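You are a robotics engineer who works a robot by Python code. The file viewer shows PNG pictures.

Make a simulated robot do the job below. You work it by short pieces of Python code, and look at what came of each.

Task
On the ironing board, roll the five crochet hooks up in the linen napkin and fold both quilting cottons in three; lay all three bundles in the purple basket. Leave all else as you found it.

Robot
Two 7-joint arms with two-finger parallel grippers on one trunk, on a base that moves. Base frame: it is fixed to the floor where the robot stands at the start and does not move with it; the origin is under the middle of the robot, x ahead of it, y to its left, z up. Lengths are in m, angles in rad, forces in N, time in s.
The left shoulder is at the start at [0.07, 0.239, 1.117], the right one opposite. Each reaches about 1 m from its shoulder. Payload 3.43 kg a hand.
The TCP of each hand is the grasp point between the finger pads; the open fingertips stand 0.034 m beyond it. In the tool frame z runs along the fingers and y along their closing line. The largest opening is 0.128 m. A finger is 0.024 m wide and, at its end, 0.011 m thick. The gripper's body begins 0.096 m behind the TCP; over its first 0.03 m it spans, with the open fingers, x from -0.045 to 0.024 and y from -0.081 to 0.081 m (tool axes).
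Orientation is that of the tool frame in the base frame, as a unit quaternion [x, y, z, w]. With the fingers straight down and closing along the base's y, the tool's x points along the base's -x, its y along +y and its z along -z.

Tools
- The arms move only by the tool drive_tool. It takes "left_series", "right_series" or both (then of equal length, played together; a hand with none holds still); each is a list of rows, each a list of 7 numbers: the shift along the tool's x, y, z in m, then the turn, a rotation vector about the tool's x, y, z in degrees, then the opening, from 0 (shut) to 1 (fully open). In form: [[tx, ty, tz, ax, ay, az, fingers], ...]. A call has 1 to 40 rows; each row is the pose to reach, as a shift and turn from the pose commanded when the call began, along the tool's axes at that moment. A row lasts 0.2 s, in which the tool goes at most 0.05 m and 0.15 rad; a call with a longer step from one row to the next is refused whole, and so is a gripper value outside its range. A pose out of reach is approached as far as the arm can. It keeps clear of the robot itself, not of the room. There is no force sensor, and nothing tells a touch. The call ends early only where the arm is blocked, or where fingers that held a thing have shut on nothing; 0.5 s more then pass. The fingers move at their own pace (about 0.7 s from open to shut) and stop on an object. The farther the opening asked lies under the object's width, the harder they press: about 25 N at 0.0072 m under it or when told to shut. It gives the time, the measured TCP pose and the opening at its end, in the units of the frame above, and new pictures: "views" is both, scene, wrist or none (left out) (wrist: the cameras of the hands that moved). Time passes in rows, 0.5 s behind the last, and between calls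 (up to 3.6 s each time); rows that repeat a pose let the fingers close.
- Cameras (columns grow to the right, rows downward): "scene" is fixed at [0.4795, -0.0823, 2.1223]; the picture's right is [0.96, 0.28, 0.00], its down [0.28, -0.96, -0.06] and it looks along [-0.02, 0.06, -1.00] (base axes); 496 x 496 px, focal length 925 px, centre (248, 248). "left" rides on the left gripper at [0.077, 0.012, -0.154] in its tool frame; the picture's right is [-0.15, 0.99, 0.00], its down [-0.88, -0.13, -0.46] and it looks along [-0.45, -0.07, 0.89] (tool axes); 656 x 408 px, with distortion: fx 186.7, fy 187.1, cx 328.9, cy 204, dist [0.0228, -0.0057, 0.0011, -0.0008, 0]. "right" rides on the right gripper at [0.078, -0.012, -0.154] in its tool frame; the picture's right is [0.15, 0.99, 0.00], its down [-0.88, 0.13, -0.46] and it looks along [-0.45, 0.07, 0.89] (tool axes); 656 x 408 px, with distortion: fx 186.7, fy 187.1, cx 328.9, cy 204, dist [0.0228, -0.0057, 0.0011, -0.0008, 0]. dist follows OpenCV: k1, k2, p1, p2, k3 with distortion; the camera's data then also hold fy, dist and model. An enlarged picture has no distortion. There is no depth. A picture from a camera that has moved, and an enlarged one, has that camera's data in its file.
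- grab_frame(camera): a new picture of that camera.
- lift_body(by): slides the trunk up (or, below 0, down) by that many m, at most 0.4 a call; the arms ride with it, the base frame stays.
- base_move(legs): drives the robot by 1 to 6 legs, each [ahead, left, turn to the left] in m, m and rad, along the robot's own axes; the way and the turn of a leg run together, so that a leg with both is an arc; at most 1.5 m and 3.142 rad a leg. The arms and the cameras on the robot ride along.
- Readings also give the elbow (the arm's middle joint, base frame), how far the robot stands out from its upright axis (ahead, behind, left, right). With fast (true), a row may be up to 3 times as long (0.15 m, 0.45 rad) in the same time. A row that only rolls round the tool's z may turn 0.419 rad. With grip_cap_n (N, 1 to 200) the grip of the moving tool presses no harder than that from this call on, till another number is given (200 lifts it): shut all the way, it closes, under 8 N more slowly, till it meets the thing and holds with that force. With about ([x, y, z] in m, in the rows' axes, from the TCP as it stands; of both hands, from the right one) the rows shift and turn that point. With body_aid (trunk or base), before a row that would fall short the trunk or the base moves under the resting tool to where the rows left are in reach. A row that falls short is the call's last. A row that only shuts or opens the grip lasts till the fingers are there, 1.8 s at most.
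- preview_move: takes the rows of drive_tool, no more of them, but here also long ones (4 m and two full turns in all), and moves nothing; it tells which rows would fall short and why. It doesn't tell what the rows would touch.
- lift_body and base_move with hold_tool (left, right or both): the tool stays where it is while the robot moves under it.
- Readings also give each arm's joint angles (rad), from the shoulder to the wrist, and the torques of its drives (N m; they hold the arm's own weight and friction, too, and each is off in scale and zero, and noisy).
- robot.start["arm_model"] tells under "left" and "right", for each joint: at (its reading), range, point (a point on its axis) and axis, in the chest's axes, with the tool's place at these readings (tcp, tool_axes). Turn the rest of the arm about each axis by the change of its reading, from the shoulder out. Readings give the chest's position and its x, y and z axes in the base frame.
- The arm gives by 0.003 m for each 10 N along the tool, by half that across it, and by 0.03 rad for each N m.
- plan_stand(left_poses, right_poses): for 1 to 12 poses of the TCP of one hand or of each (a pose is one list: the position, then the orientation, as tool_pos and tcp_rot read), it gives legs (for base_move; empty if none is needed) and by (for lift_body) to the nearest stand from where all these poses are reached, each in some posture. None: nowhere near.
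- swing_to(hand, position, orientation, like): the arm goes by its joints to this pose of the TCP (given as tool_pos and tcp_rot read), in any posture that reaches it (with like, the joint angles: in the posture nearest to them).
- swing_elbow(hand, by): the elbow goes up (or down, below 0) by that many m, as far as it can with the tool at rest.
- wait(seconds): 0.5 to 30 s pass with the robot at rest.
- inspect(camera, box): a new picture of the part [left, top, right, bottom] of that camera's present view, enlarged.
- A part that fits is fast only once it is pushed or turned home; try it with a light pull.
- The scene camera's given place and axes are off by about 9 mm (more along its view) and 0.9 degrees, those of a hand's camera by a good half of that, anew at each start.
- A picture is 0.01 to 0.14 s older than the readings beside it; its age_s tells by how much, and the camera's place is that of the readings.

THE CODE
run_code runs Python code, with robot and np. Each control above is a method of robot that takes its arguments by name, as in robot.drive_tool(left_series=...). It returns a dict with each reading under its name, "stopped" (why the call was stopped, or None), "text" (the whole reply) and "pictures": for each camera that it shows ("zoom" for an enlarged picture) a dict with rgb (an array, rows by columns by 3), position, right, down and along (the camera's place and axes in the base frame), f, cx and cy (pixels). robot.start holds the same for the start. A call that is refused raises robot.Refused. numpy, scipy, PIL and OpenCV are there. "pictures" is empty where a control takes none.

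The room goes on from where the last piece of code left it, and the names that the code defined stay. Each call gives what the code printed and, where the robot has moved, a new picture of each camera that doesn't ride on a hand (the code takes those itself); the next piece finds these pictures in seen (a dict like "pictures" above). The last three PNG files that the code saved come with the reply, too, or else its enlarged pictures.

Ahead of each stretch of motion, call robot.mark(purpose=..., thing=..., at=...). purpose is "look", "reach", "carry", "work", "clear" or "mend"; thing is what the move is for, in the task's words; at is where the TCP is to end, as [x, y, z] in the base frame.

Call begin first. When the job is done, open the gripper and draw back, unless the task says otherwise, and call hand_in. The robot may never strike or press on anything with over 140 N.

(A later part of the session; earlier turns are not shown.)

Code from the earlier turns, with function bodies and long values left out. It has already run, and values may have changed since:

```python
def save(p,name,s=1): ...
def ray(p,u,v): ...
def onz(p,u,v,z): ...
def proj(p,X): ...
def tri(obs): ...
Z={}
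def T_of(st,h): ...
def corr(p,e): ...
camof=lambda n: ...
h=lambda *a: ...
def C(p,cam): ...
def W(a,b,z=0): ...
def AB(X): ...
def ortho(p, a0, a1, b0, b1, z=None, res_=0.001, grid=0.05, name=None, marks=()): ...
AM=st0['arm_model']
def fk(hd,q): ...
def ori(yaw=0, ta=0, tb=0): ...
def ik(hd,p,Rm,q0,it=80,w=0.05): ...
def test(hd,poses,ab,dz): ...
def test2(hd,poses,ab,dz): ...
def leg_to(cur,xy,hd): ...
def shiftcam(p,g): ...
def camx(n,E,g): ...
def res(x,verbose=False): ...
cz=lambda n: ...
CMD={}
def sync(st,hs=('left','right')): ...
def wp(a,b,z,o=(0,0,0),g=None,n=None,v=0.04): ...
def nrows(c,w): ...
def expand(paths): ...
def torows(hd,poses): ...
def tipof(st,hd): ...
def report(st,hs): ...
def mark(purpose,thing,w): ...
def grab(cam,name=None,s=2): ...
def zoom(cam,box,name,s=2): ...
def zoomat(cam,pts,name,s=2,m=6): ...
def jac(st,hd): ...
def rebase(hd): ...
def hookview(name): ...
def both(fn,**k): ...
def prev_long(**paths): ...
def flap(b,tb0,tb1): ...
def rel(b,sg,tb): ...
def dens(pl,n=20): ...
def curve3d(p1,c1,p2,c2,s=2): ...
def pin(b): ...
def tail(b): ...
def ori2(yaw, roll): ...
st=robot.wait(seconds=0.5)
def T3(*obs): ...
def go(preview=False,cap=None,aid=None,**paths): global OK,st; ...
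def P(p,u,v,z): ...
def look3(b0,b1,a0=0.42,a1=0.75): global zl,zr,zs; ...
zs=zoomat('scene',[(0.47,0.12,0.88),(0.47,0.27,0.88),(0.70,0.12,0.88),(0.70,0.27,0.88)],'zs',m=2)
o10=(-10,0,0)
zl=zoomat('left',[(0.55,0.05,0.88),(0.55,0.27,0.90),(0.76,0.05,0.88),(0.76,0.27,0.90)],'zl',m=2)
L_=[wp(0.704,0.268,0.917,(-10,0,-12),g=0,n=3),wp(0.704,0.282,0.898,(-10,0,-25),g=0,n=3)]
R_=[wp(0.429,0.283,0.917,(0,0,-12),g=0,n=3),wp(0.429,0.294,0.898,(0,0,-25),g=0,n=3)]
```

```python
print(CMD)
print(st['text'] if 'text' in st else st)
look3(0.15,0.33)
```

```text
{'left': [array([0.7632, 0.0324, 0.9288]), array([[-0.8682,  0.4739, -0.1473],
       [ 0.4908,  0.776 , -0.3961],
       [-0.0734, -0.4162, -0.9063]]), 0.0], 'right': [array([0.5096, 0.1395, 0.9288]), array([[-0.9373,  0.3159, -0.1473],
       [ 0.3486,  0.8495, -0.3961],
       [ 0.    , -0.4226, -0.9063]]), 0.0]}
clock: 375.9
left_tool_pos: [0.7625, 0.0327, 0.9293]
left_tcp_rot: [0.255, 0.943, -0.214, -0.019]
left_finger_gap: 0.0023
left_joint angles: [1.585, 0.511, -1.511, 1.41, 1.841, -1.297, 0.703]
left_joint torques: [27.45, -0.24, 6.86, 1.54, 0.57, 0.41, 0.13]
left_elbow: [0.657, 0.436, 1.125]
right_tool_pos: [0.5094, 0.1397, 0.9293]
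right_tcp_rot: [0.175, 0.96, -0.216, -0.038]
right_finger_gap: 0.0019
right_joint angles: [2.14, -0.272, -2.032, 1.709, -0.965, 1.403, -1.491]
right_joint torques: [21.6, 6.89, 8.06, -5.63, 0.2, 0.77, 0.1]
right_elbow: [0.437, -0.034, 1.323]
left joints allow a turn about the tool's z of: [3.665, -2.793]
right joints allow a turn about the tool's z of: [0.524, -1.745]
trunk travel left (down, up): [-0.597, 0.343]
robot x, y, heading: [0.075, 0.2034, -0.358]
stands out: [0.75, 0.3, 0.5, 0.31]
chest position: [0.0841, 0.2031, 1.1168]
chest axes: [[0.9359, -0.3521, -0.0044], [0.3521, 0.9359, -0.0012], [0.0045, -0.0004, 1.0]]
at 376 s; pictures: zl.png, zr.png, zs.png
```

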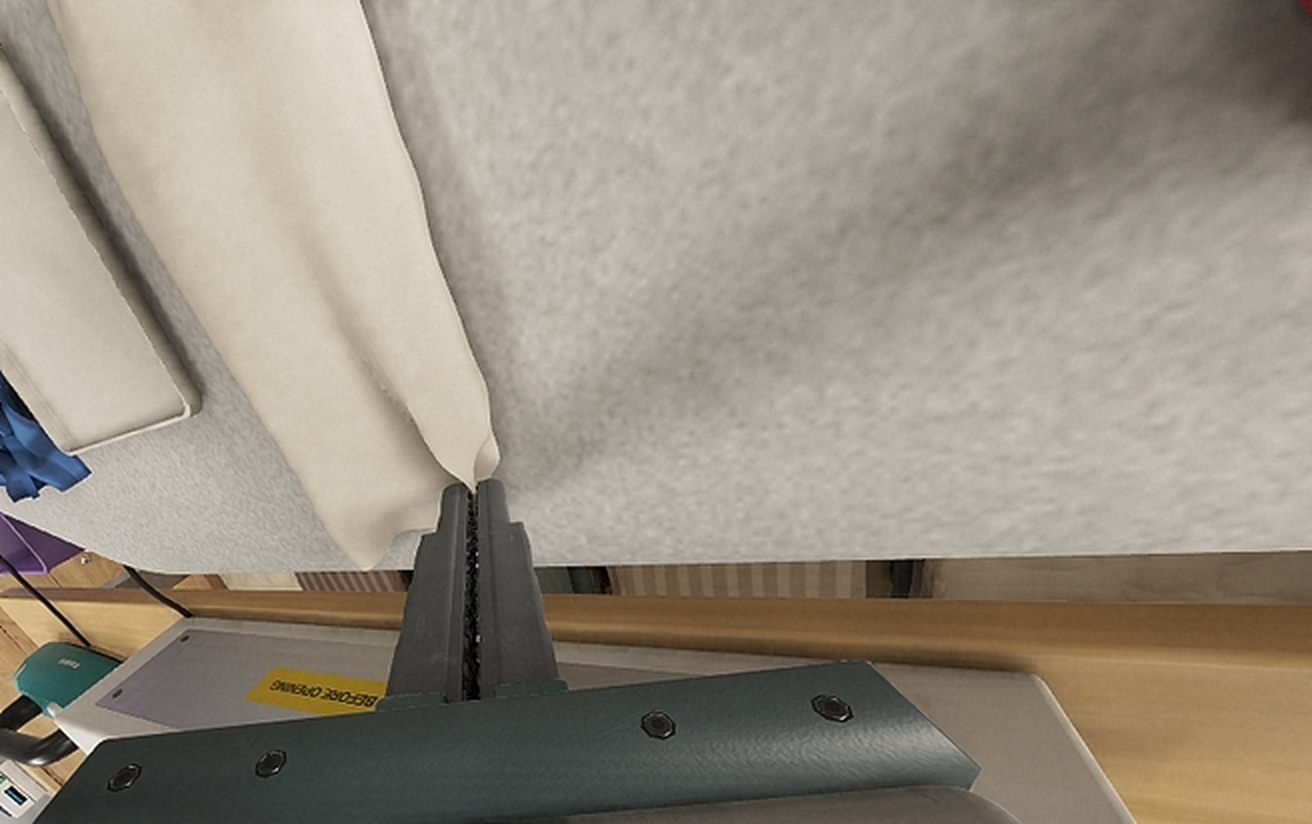

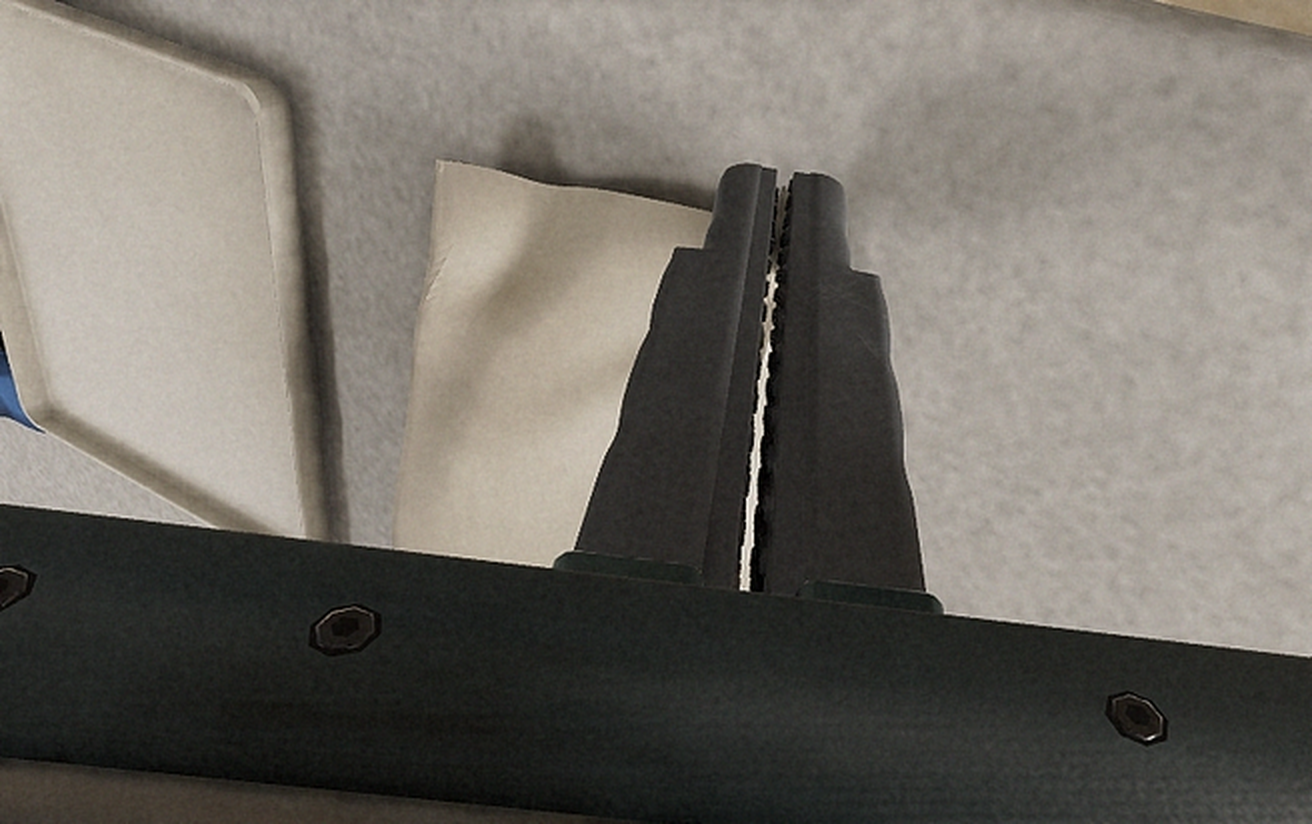

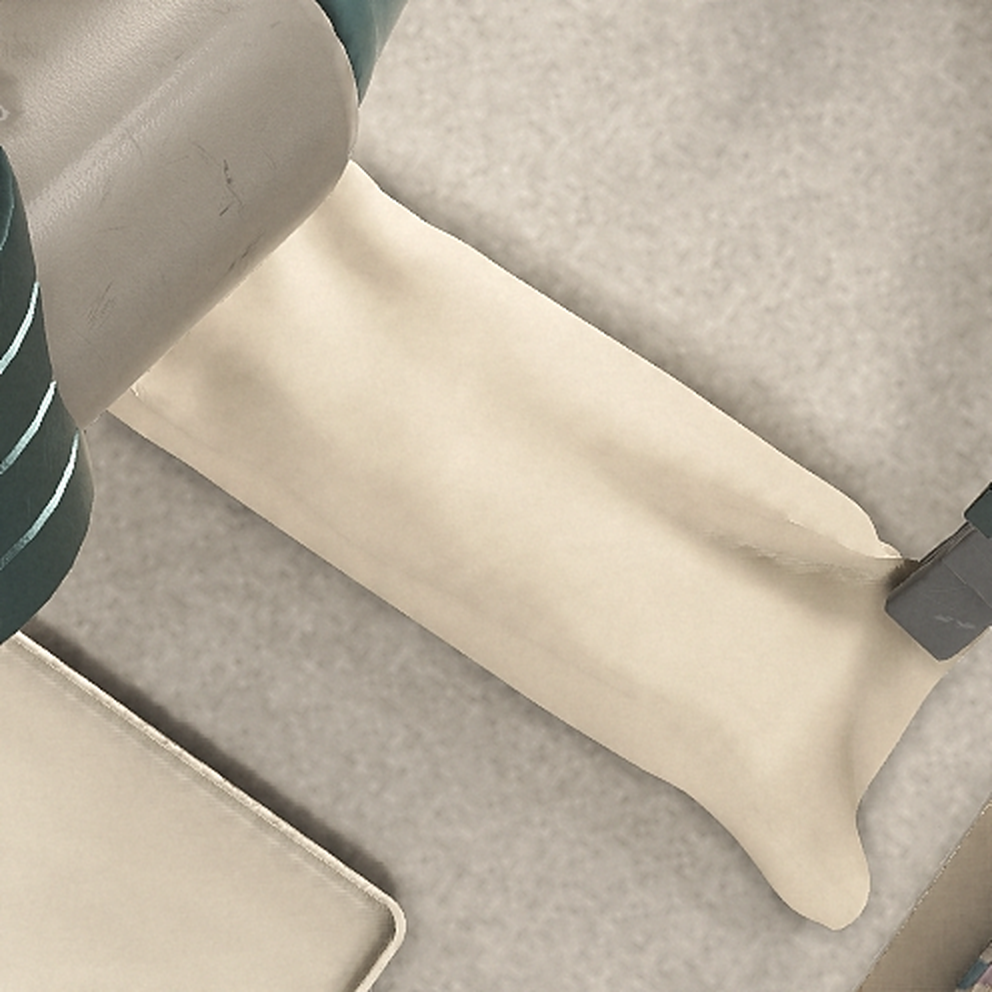

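```python
L=[wp(0.704,0.274,0.890,(-10,0,-25),g=0,n=3),wp(0.703,0.258,0.888,(-10,0,-25),g=0,n=3)]
R_=[wp(0.430,0.284,0.890,(0,0,-25),g=0,n=3),wp(0.432,0.266,0.888,(0,0,-25),g=0,n=3)]
mark('work','linen napkin roll',L[-1])
go(left=L,right=R_)
look3(0.15,0.33)
```

```text
left tip [0.7021 0.2593 0.8884] err [-0.93    1.2114  0.4855] mm rot [0.2 0.1 0.3] gap 0.0024 
   q [1.581, 0.473, -1.534, 1.403, 1.833, -1.265, 0.73] tau [27.19, -2.0, 6.81, 1.86, 0.57, 0.52, 0.03]
right tip [0.4314 0.2664 0.888 ] err [-0.5919  0.6316 -0.1145] mm rot [-0.5 -0.  -0.2] gap 0.0019 
   q [2.131, -0.222, -2.058, 1.784, -1.004, 1.37, -1.471] tau [22.01, 6.94, 8.28, -4.54, 0.19, 0.75, 0.03]
stopped None clock 378.1 chest z 1.1166
at 378 s; pictures: scene, zl.png, zr.png, zs.png
```

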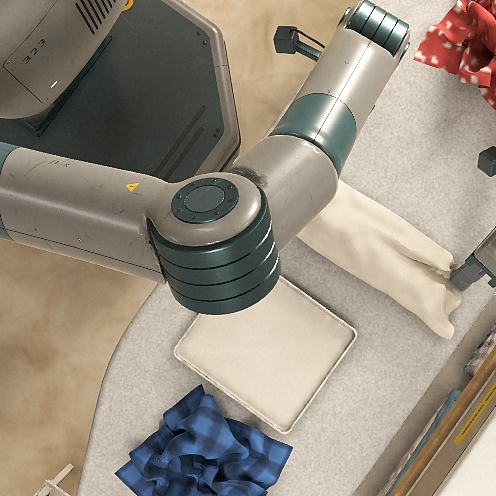

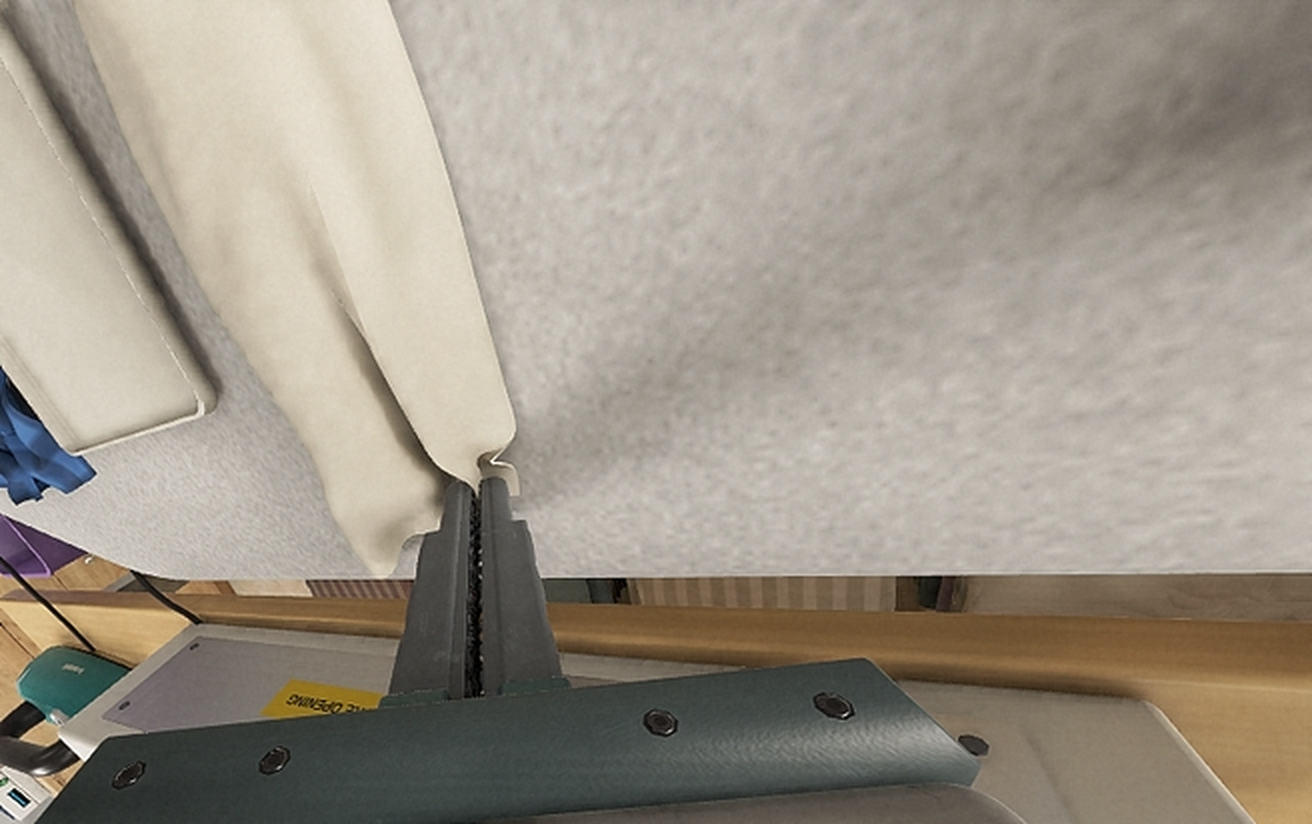

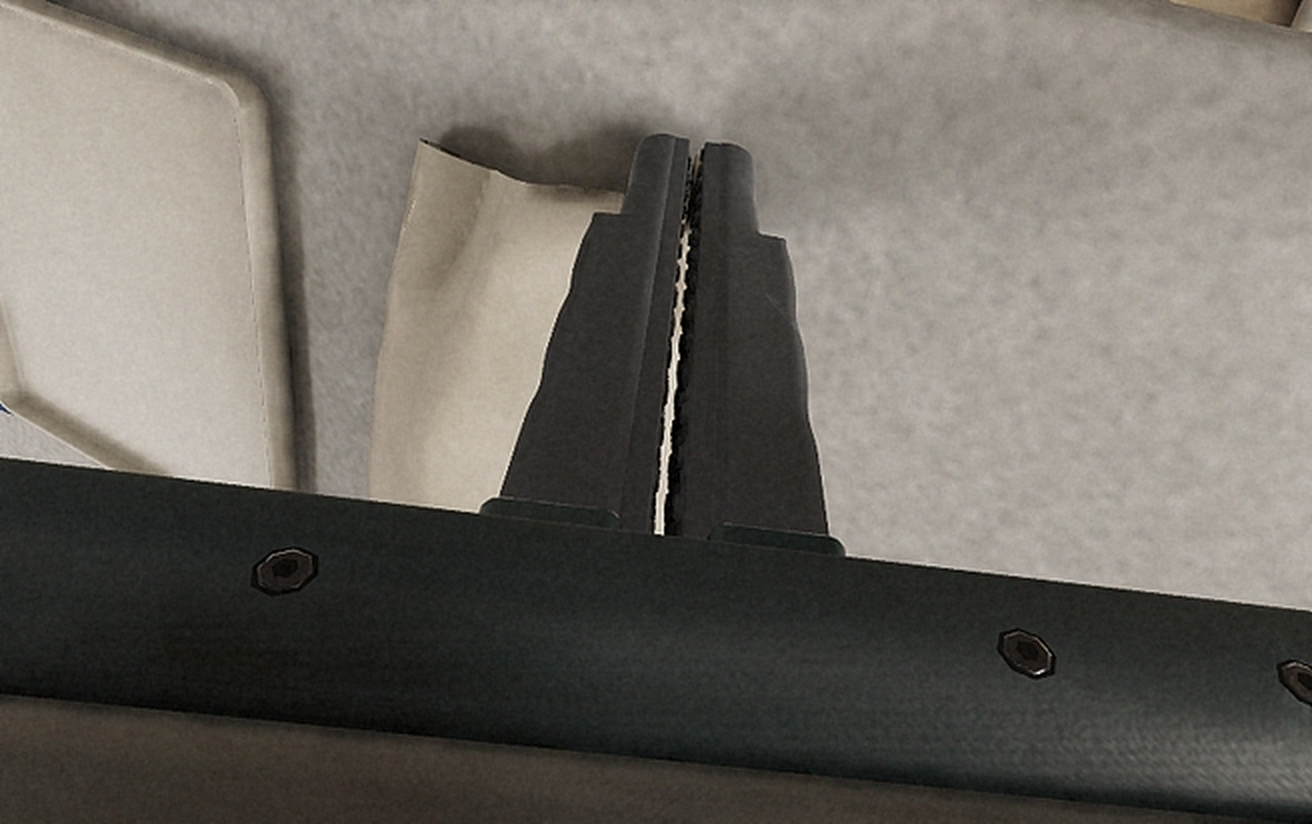

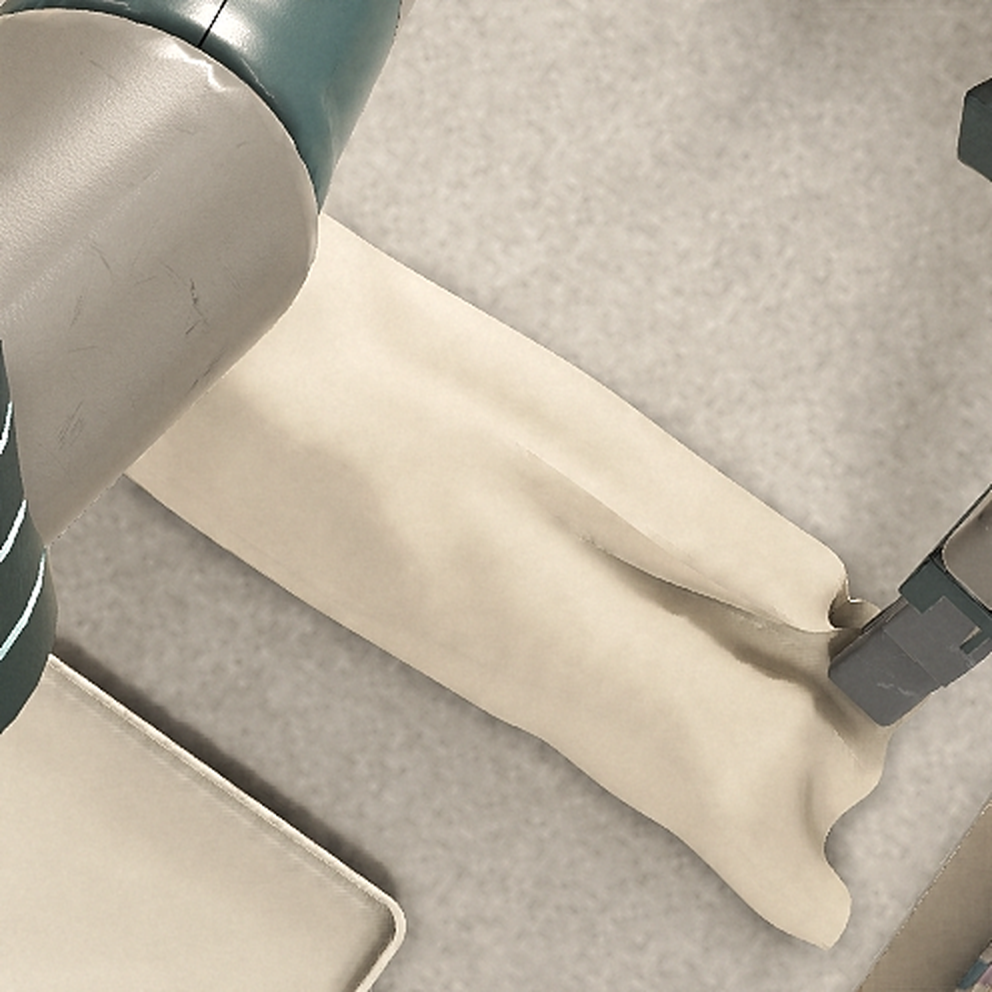

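```python
L=[wp(0.702,0.272,0.888,(-10,0,-25),g=0,n=2)]
R_=[wp(0.434,0.281,0.888,(0,0,-25),g=0,n=2)]
mark('work','linen napkin roll',L[-1])
go(left=L,right=R_)
L=[wp(0.702,0.279,0.892,(-10,0,-25),g=0.026,n=4),wp(0.704,0.305,0.925,(-10,0,-22),g=0.03,n=3),wp(0.68,0.38,1.02,(-10,0,-10),g=0.05,n=4)]
R_=[wp(0.434,0.288,0.892,(0,0,-25),g=0.026,n=4),wp(0.432,0.312,0.925,(0,0,-22),g=0.03,n=3),wp(0.42,0.31,1.02,(0,10,-10),g=0.05,n=4)]
mark('clear','linen napkin roll',L[-1])
if OK: go(left=L,right=R_)
look3(0.15,0.33)
```

```text
left tip [0.7014 0.2725 0.8881] err [-0.7015  0.4743  0.0855] mm rot [ 0.1 -0.   0.3] gap 0.0023 
   q [1.578, 0.499, -1.529, 1.415, 1.834, -1.271, 0.716] tau [27.78, -0.83, 7.24, 1.81, 0.6, 0.22, -0.05]
right tip [0.433  0.2809 0.8881] err [-0.9373  0.1168 -0.0145] mm rot [-0.5  0.1 -0.2] gap 0.0019 
   q [2.129, -0.251, -2.056, 1.738, -0.986, 1.379, -1.487] tau [22.52, 6.93, 8.34, -5.28, 0.32, 0.66, 0.02]
stopped None clock 379.1 chest z 1.1163
left tip [0.6795 0.3798 1.0205] err [-0.5413 -0.1714  0.5165] mm rot [-0.2 -0.1 -0.2] gap 0.0504 
   q [1.852, 0.567, -1.573, 1.422, 1.892, -1.614, 0.714] tau [26.84, -3.03, 6.66, 0.11, 0.42, 0.23, 0.13]
right tip [0.4193 0.31   1.0201] err [-0.5937  0.1368  0.1252] mm rot [-0.2  0.3 -0. ] gap 0.0498 
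   q [2.37, -0.082, -1.834, 1.887, -0.99, 1.304, -1.429] tau [20.25, 7.84, 8.3, -6.42, 0.03, 0.44, 0.1]
stopped None clock 382.7 chest z 1.1167
at 383 s; pictures: scene, zl.png, zr.png, zs.png
```

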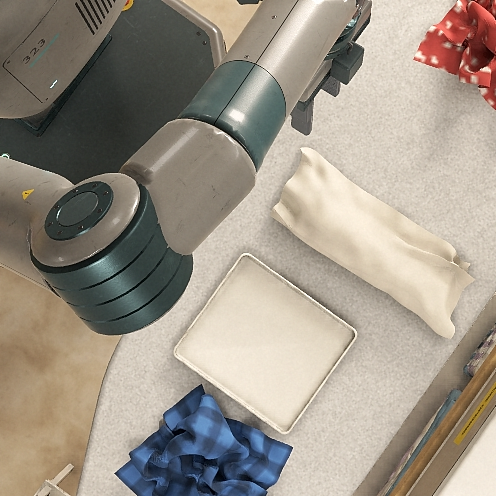

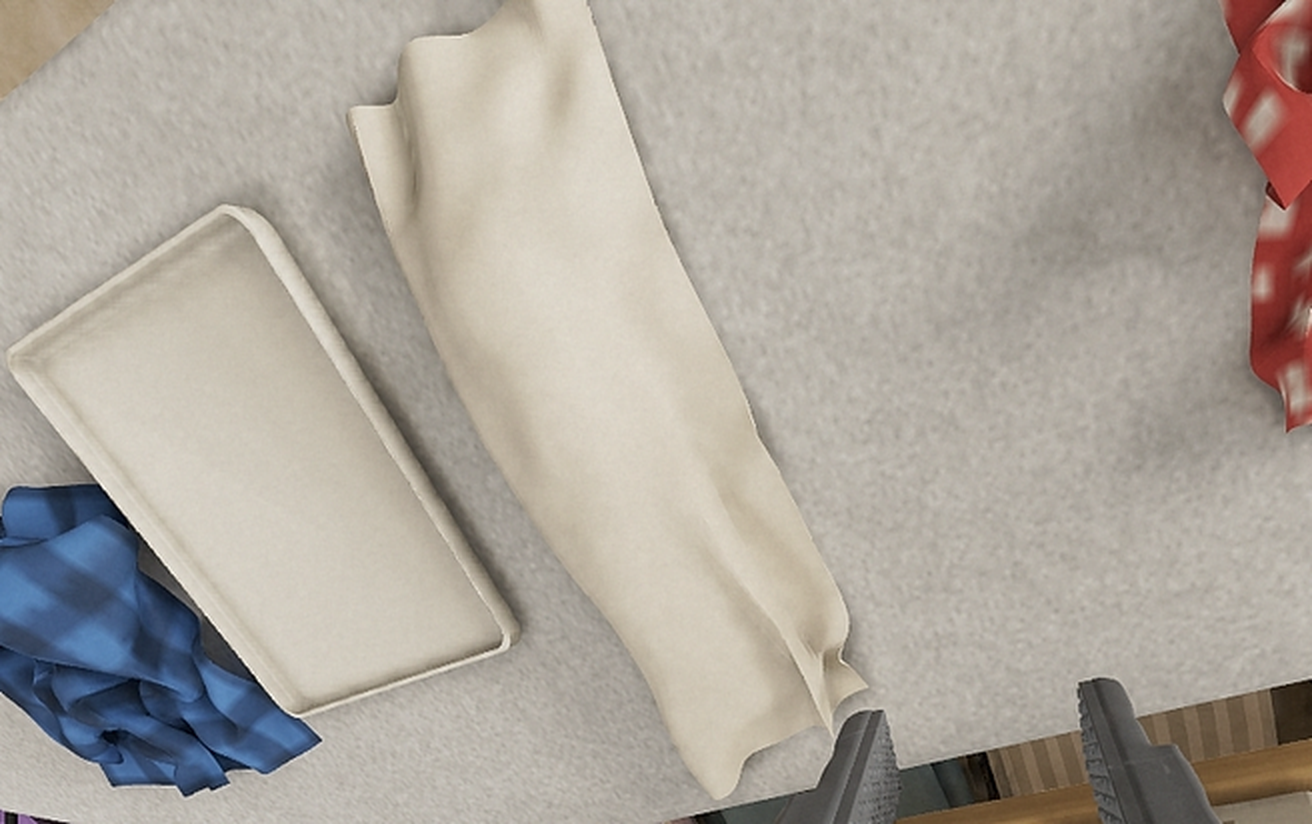

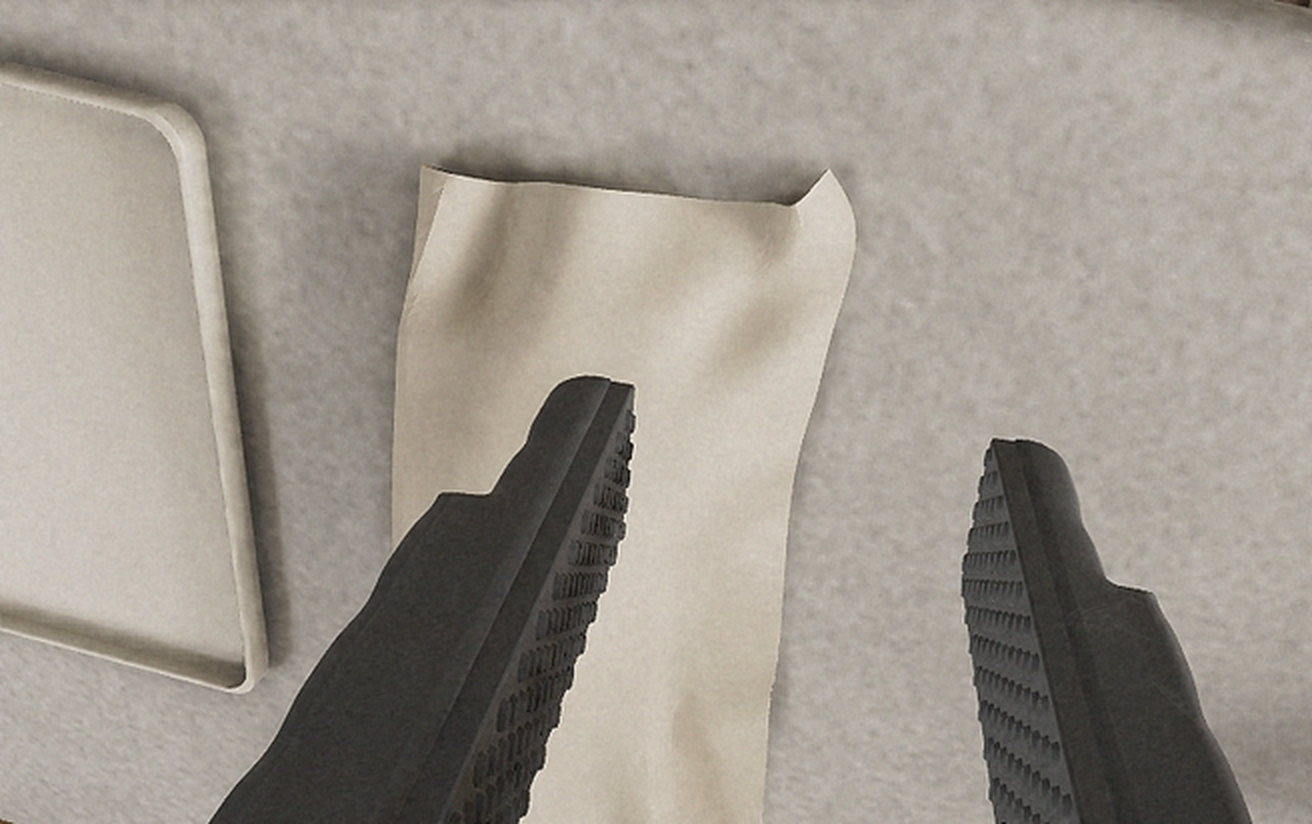

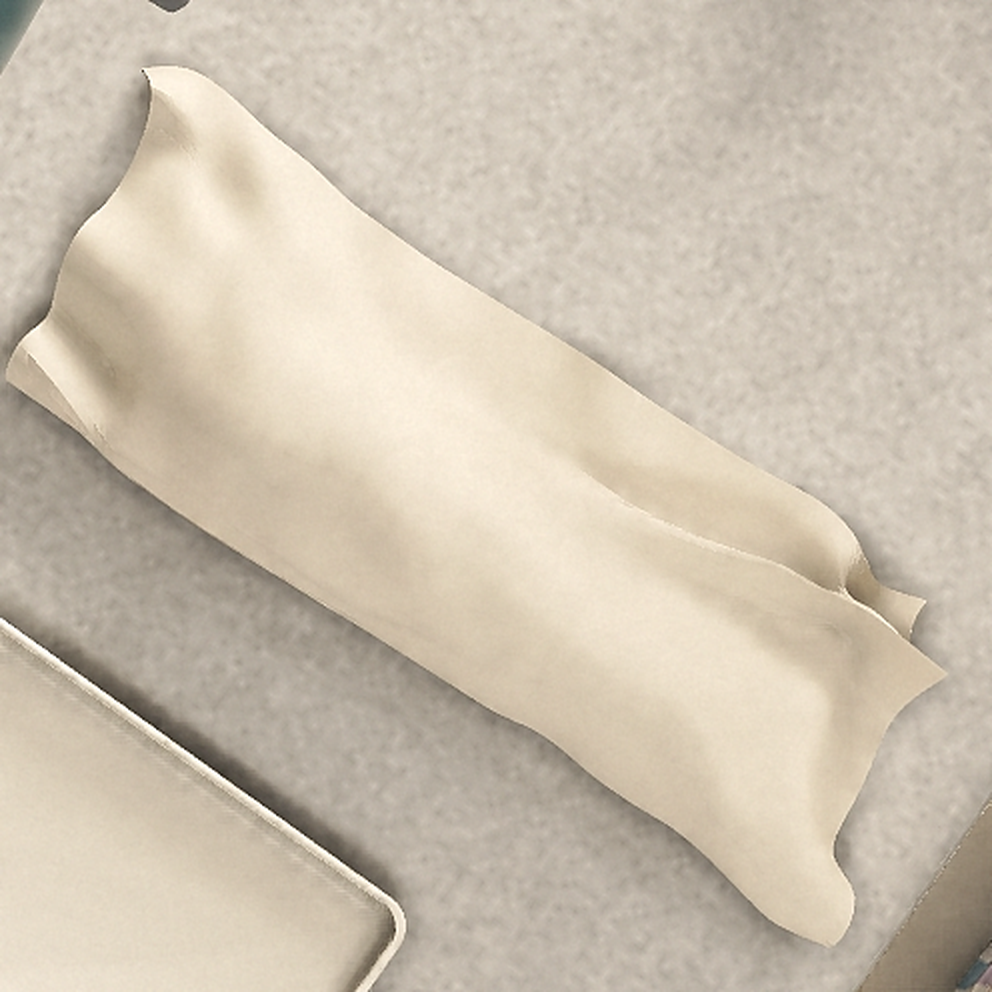

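```python
ps=grab('scene')
ortho(ps,0.36,0.78,-0.30,0.68,0.885,0.001,0.05,'o1.png')
zl=zoomat('left',[(0.44,0.43,0.88),(0.44,0.70,0.88),(0.72,0.43,0.88),(0.72,0.70,0.88)],'zl',m=2)
zr=zoomat('right',[(0.44,0.43,0.88),(0.44,0.70,0.88),(0.72,0.43,0.88),(0.72,0.70,0.88)],'zr',m=2)
```

```text
at 383 s; pictures: o1.png, zl.png, zr.png
```

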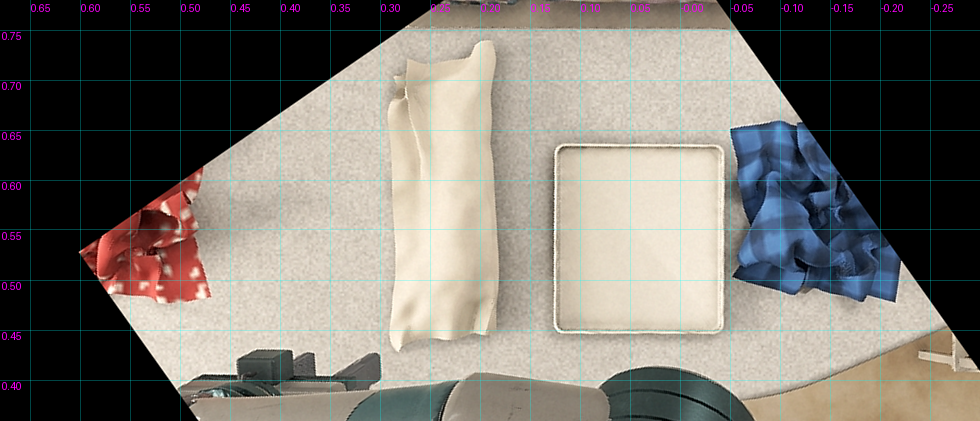

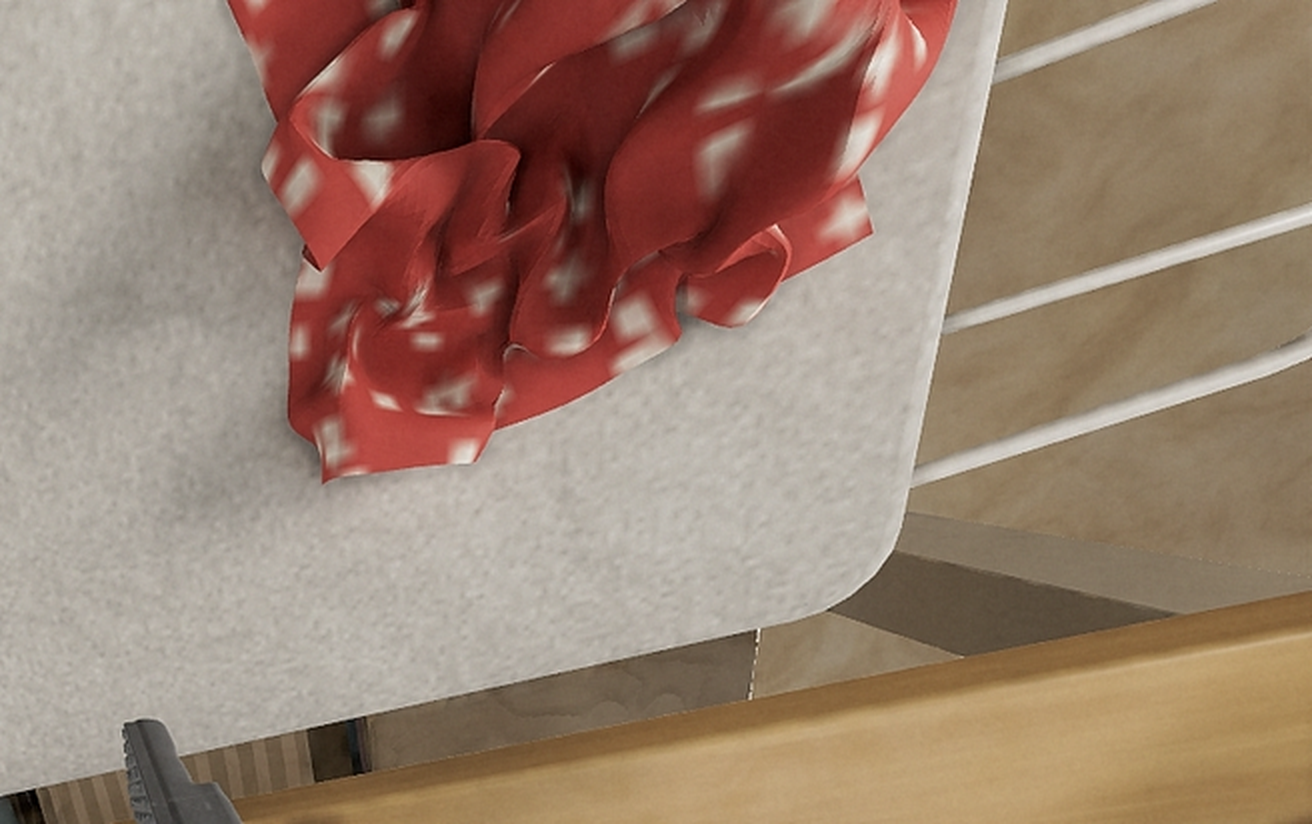

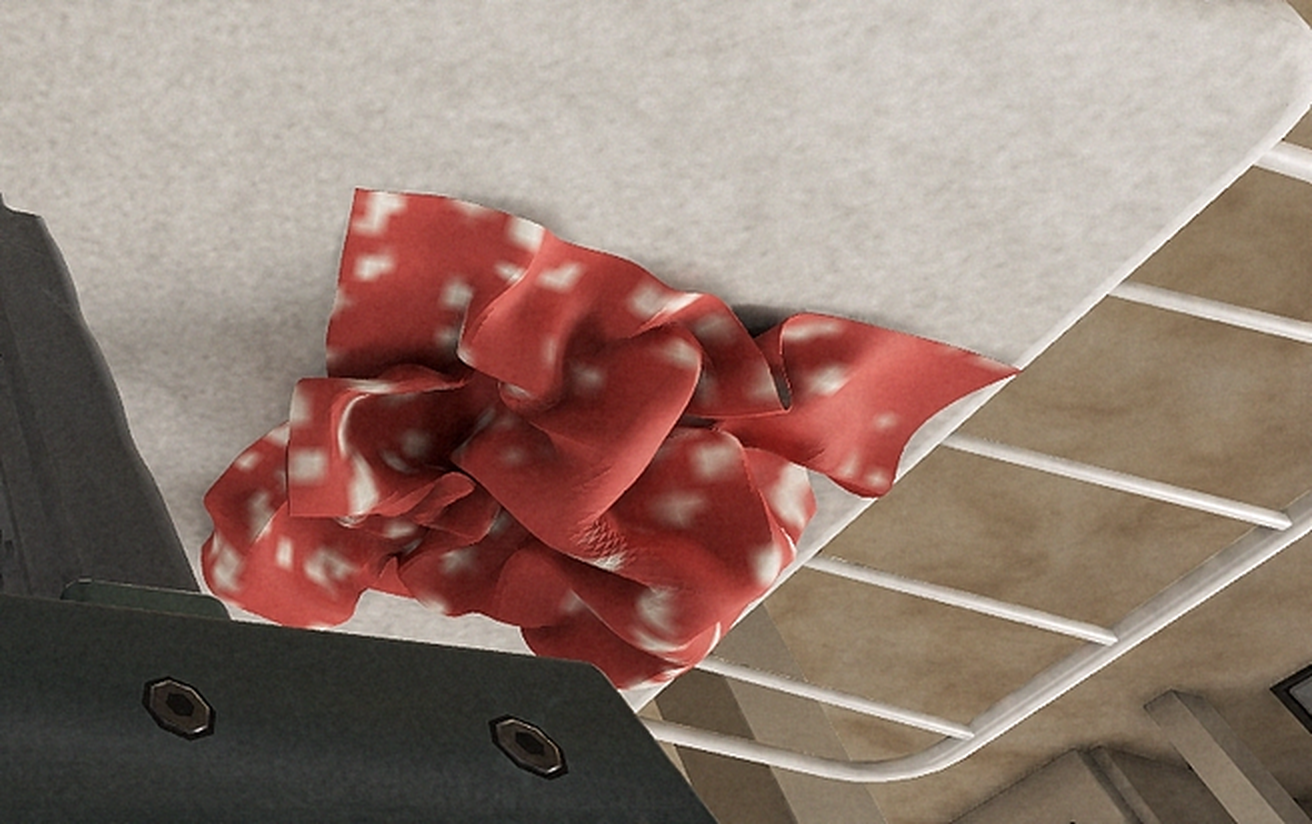

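```python
zl=zoomat('left',[(0.47,0.45,0.88),(0.47,0.56,0.88),(0.69,0.45,0.88),(0.69,0.56,0.88),(0.6,0.5,0.92)],'zl',m=2)
zr=zoomat('right',[(0.47,0.45,0.88),(0.47,0.56,0.88),(0.69,0.45,0.88),(0.69,0.56,0.88),(0.6,0.5,0.92)],'zr',m=2)
pl=grab('left'); 
ortho(pl,0.44,0.72,0.42,0.70,0.88,0.0003,0.02,'o1.png')
```

```text
at 383 s; pictures: zl.png, zr.png, o1.png
```

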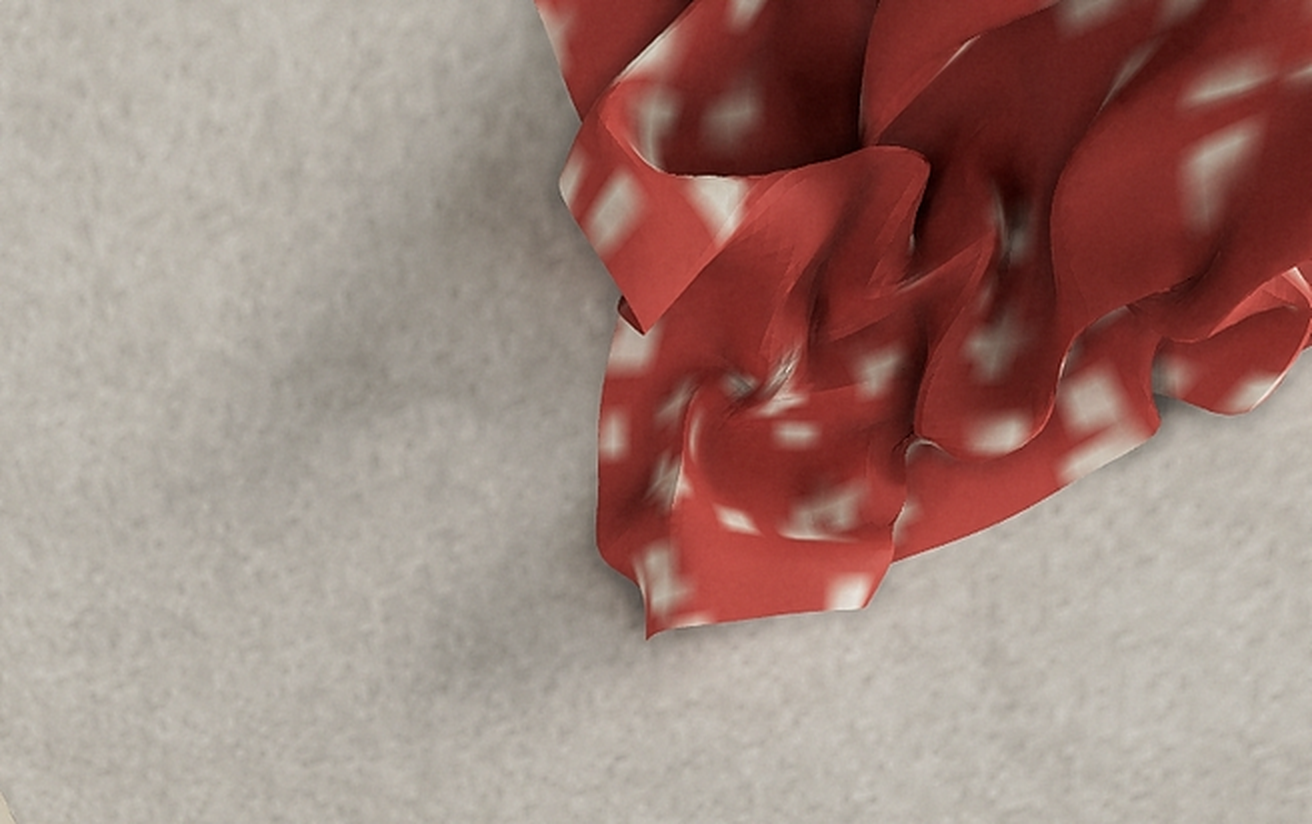

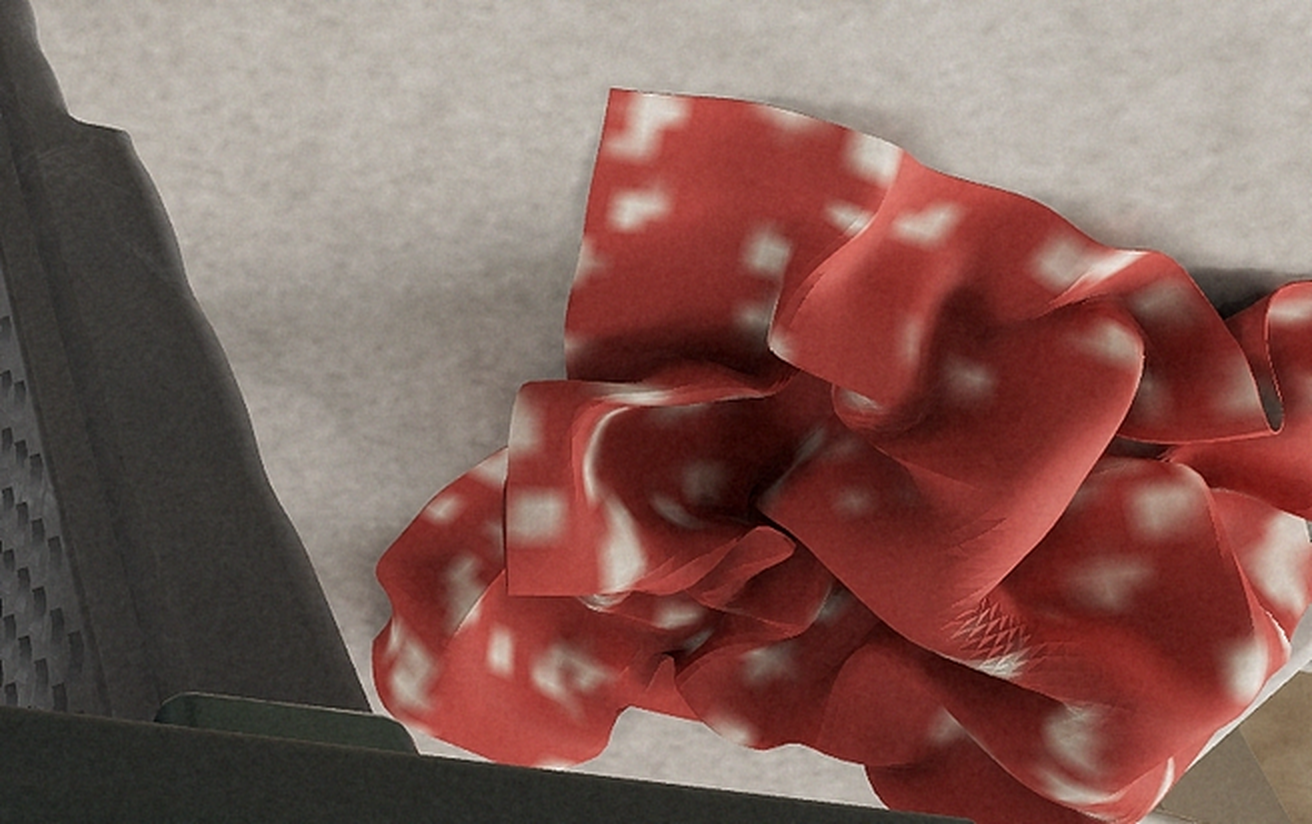

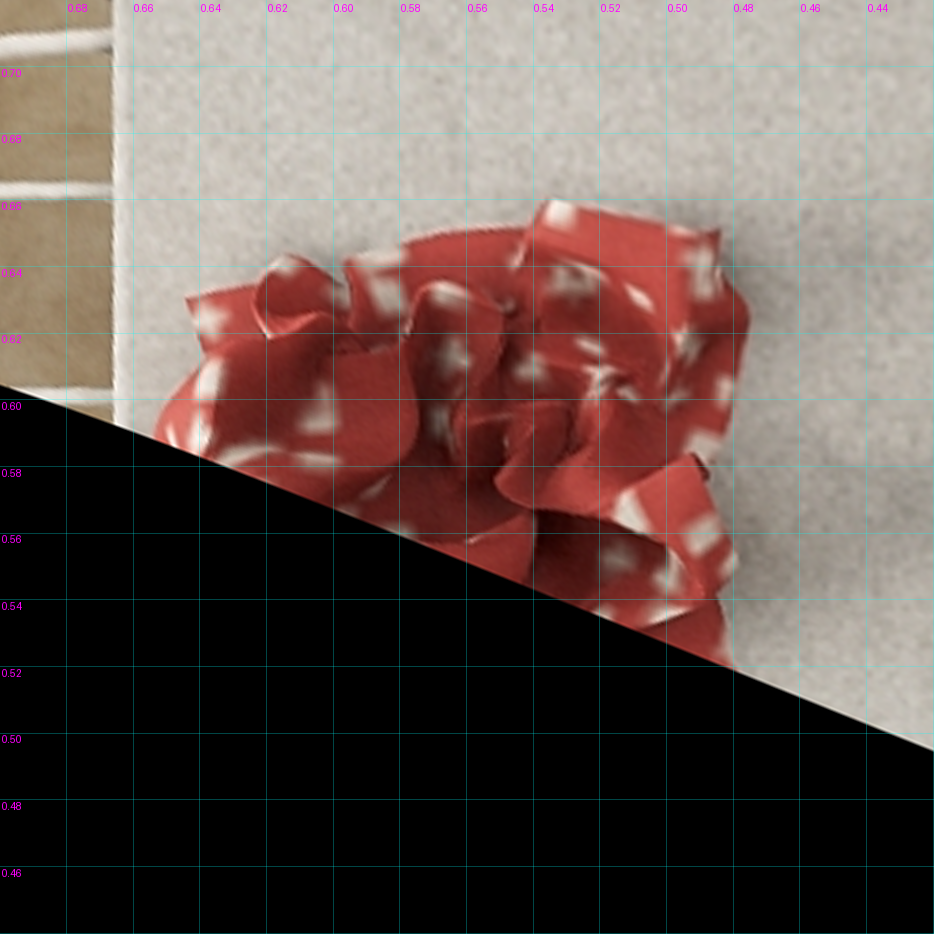

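```python
print('ruffle tip',T3((zl,645,333),(zr,508,595)))
print('edge pt',T3((zl,598,550),(zr,377,570)))
print('FR?',T3((zl,648,638),(zr,375,680)),T3((zl,648,638),(zr,412,735)),T3((zl,648,638),(zr,372,650)))
print('dot',T3((zl,737,520),(zr,500,648)),T3((zl,825,515),(zr,570,675)),T3((zl,660,580),(zr,410,675)))
print('ruffle2',T3((zl,560,185),(zr,523,383)))
print('ridge',T3((zl,925,160),(zr,790,540)))
print('NR',P(zr,610,88,0.879),P(zr,566,340,0.879),P(zr,900,150,0.879))
for z in (0.879,0.89,0.90): print('FR',z,P(zl,648,638,z),P(zl,865,607,z))
```

```text
ruffle tip (array([0.5859, 0.4866, 0.9155]), [0.0005, 0.0005])
edge pt (array([0.6261, 0.4758, 0.8791]), [0.0007, 0.0007])
FR? (array([0.649 , 0.4826, 0.893 ]), [0.0005, 0.0005]) (array([0.6446, 0.4839, 0.911 ]), [0.0047, 0.0047]) (array([0.6508, 0.4838, 0.8821]), [0.0001, 0.0001])
dot (array([0.6293, 0.506 , 0.8905]), [0.0003, 0.0003]) (array([0.635 , 0.5257, 0.8878]), [0.0002, 0.0002]) (array([0.6357, 0.4858, 0.9002]), [0.0004, 0.0004])
ruffle2 (array([0.5512, 0.4788, 0.8877]), [0.0013, 0.0013])
ridge (array([0.5744, 0.5479, 0.8889]), [0.0002, 0.0002])
NR [0.4809 0.4695 0.879 ] [0.5434 0.4875 0.879 ] [0.4793 0.5245 0.879 ]
FR 0.879 [0.6514 0.4842 0.879 ] [0.6604 0.5358 0.879 ]
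FR 0.89 [0.6496 0.4826 0.89  ] [0.6583 0.5324 0.89  ]
FR 0.9 [0.648  0.4811 0.9   ] [0.6565 0.5293 0.9   ]
at 383 s; pictures: none, as the robot has not moved
```

```python
st0=st
print(np.round(AM['right']['range'],2).tolist())
PR=[(0.51,0.485,0.95,(-74,0,0)),(0.51,0.485,0.88,(-74,0,0)),(0.43,0.48,0.92,(-90,20,0)),(0.45,0.48,1.05,(-90,30,0)),(0.45,0.48,1.2,(-90,30,0)),(0.45,0.33,1.08,(-90,30,0)),(0.45,0.43,0.98,(-90,20,0)),(0.45,0.33,0.885,(-90,0,0))]
PL=[(0.636,0.484,0.95,(-90,0,0)),(0.636,0.484,0.88,(-90,0,0)),(0.68,0.48,1.05,(-90,0,0)),(0.68,0.48,1.2,(-90,10,0)),(0.68,0.33,1.08,(-90,0,0)),(0.68,0.43,0.98,(-90,0,0)),(0.68,0.33,0.885,(-90,0,0))]
for ab in [(0,0.22),(0,0.32),(0.04,0.34)]:
  for dz in (0,0.1,0.2):
    print(ab,dz,test2('right',PR,ab,dz),test2('left',PL,ab,dz))
test('right',PR,(0,0.32),0.1); test('left',PL,(0,0.32),0.1)
prev_long(right=[wp(a,b,z,o) for a,b,z,o in PR[:2]])
print([k for k in Z])
```

```text
[[-1.15, 2.97], [-0.4, 2.57], [-2.57, 2.57], [0.03, 2.51], [-2.86, 2.86], [-2.01, 2.01], [-3.0, 3.0]]
(0, 0.22) 0 [np.float64(0.05), np.float64(0.06), np.float64(0.03), np.float64(0.05), np.float64(0.09), np.float64(0.39), np.float64(0.16), np.float64(0.42)] [np.float64(0.43), np.float64(0.53), np.float64(0.35), np.float64(0.31), np.float64(0.38), np.float64(0.48), np.float64(0.57)]
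(0, 0.22) 0.1 [np.float64(0.04), np.float64(0.06), np.float64(0.02), np.float64(0.02), np.float64(0.07), np.float64(0.33), np.float64(0.14), np.float64(0.42)] [np.float64(0.54), np.float64(0.62), np.float64(0.43), np.float64(0.4), np.float64(0.47), np.float64(0.56), np.float64(0.64)]
(0, 0.22) 0.2 [np.float64(0.04), np.float64(0.04), np.float64(0.04), np.float64(0.01), np.float64(0.04), np.float64(0.28), np.float64(0.14), np.float64(0.42)] [np.float64(0.65), np.float64(0.72), np.float64(0.51), np.float64(0.47), np.float64(0.53), np.float64(0.63), np.float64(0.7)]
(0, 0.32) 0 [np.float64(0.26), np.float64(0.29), np.float64(0.22), np.float64(0.27), np.float64(0.33), np.float64(0.26), np.float64(0.38), np.float64(0.44)] [np.float64(0.46), np.float64(0.55), np.float64(0.38), np.float64(0.33), np.float64(0.38), np.float64(0.49), np.float64(0.57)]
(0, 0.32) 0.1 [np.float64(0.25), np.float64(0.28), np.float64(0.21), np.float64(0.22), np.float64(0.3), np.float64(0.16), np.float64(0.34), np.float64(0.47)] [np.float64(0.55), np.float64(0.62), np.float64(0.45), np.float64(0.42), np.float64(0.47), np.float64(0.57), np.float64(0.59)]
(0, 0.32) 0.2 [np.float64(0.24), np.float64(0.27), np.float64(0.23), np.float64(0.19), np.float64(0.25), np.float64(0.15), np.float64(0.33), np.float64(0.57)] [np.float64(0.65), np.float64(0.7), np.float64(0.52), np.float64(0.49), np.float64(0.54), np.float64(0.63), np.float64(0.56)]
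(0.04, 0.34) 0 [np.float64(0.3), np.float64(0.32), np.float64(0.22), np.float64(0.28), np.float64(0.37), np.float64(0.14), np.float64(0.35), np.float64(0.29)] [np.float64(0.47), np.float64(0.56), np.float64(0.4), np.float64(0.34), np.float64(0.41), np.float64(0.51), np.float64(0.59)]
(0.04, 0.34) 0.1 [np.float64(0.27), np.float64(0.31), np.float64(0.2), np.float64(0.21), np.float64(0.31), np.float64(0.04), np.float64(0.32), np.float64(0.33)] [np.float64(0.55), np.float64(0.62), np.float64(0.47), np.float64(0.43), np.float64(0.5), np.float64(0.59), np.float64(0.59)]
(0.04, 0.34) 0.2 [np.float64(0.26), np.float64(0.31), np.float64(0.22), np.float64(0.18), np.float64(0.25), np.float64(0.02), np.float64(0.32), np.float64(0.44)] [np.float64(0.64), np.float64(0.69), np.float64(0.53), np.float64(0.49), np.float64(0.55), np.float64(0.64), np.float64(0.57)]
right (0.51, 0.485, 0.95, (-74, 0, 0)) [ 1.85 -0.15 -1.99  1.55 -1.25  1.13 -0.28] err 0.000 margin 0.25 elbow [0.48 0.18 1.32]
right (0.51, 0.485, 0.88, (-74, 0, 0)) [ 1.6  -0.12 -1.89  1.52 -1.52  1.25 -0.22] err 0.000 margin 0.28 elbow [0.49 0.16 1.22]
right (0.43, 0.48, 0.92, (-90, 20, 0)) [ 1.68 -0.19 -1.87  1.94 -1.88  1.42  0.62] err 0.000 margin 0.21 elbow [0.49 0.19 1.25]
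right (0.45, 0.48, 1.05, (-90, 30, 0)) [ 1.97 -0.18 -1.76  1.99 -1.75  1.47  0.62] err 0.000 margin 0.22 elbow [0.46 0.19 1.37]
right (0.45, 0.48, 1.2, (-90, 30, 0)) [ 2.24 -0.11 -1.62  1.87 -1.44  1.47  0.4 ] err 0.000 margin 0.30 elbow [0.4  0.16 1.48]
right (0.45, 0.33, 1.08, (-90, 30, 0)) [ 2.1   0.16 -1.82  2.35 -1.74  1.39  0.64] err 0.000 margin 0.16 elbow [0.45 0.05 1.43]
right (0.45, 0.43, 0.98, (-90, 20, 0)) [ 1.84 -0.06 -1.85  2.06 -1.77  1.37  0.57] err 0.000 margin 0.34 elbow [0.49 0.14 1.32]
right (0.45, 0.33, 0.885, (-90, 0, 0)) [ 1.59  0.24 -1.87  2.04 -1.69  1.3   0.25] err 0.000 margin 0.47 elbow [0.5  0.01 1.22]
left (0.636, 0.484, 0.95, (-90, 0, 0)) [ 1.59  0.57 -1.69  1.66  1.58 -1.46 -0.49] err 0.000 margin 0.55 elbow [0.45 0.76 1.22]
left (0.636, 0.484, 0.88, (-90, 0, 0)) [ 1.48  0.56 -1.71  1.63  1.49 -1.39 -0.49] err 0.000 margin 0.62 elbow [0.45 0.76 1.18]
left (0.68, 0.48, 1.05, (-90, 0, 0)) [ 1.75  0.5  -1.7   1.46  1.74 -1.55 -0.62] err 0.000 margin 0.45 elbow [0.46 0.74 1.29]
left (0.68, 0.48, 1.2, (-90, 10, 0)) [ 2.01  0.51 -1.71  1.49  1.81 -1.59 -0.6 ] err 0.000 margin 0.42 elbow [0.43 0.74 1.38]
left (0.68, 0.33, 1.08, (-90, 0, 0)) [ 1.82  0.19 -1.74  1.27  1.84 -1.53 -0.51] err 0.000 margin 0.47 elbow [0.49 0.61 1.32]
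left (0.68, 0.43, 0.98, (-90, 0, 0)) [ 1.68  0.4  -1.76  1.44  1.69 -1.44 -0.55] err 0.000 margin 0.57 elbow [0.48 0.7  1.26]
left (0.68, 0.33, 0.885, (-90, 0, 0)) [ 1.51  0.19 -1.75  1.28  1.57 -1.38 -0.48] err 0.000 margin 0.59 elbow [0.5  0.61 1.19]
every row is in reach
['s_tray', 's_red', 's_blue', 'l_red', 'r_blue', 'r_basket', 'l_tips', 'r_tips', 'l_tray', 'r_nap', 'l_nap', 's_nap', 'S', 'L', 'R', 'l_desk', 'r_desk', 'l_back', 'r1_tray', 'r1_basket', 'l1_nap', 'l1_red', 'r1_nap', 'r1_fan', 'r2', 'r3', 'l3', 'r4', 's3', 's2', 'l2', 's_now', 'r_now', 'l_now', 'zl', 'zr', 'zs1', 'zs2', 'zl1', 'zl2', 'zs', 'zr2']
at 383 s; pictures: scene
```

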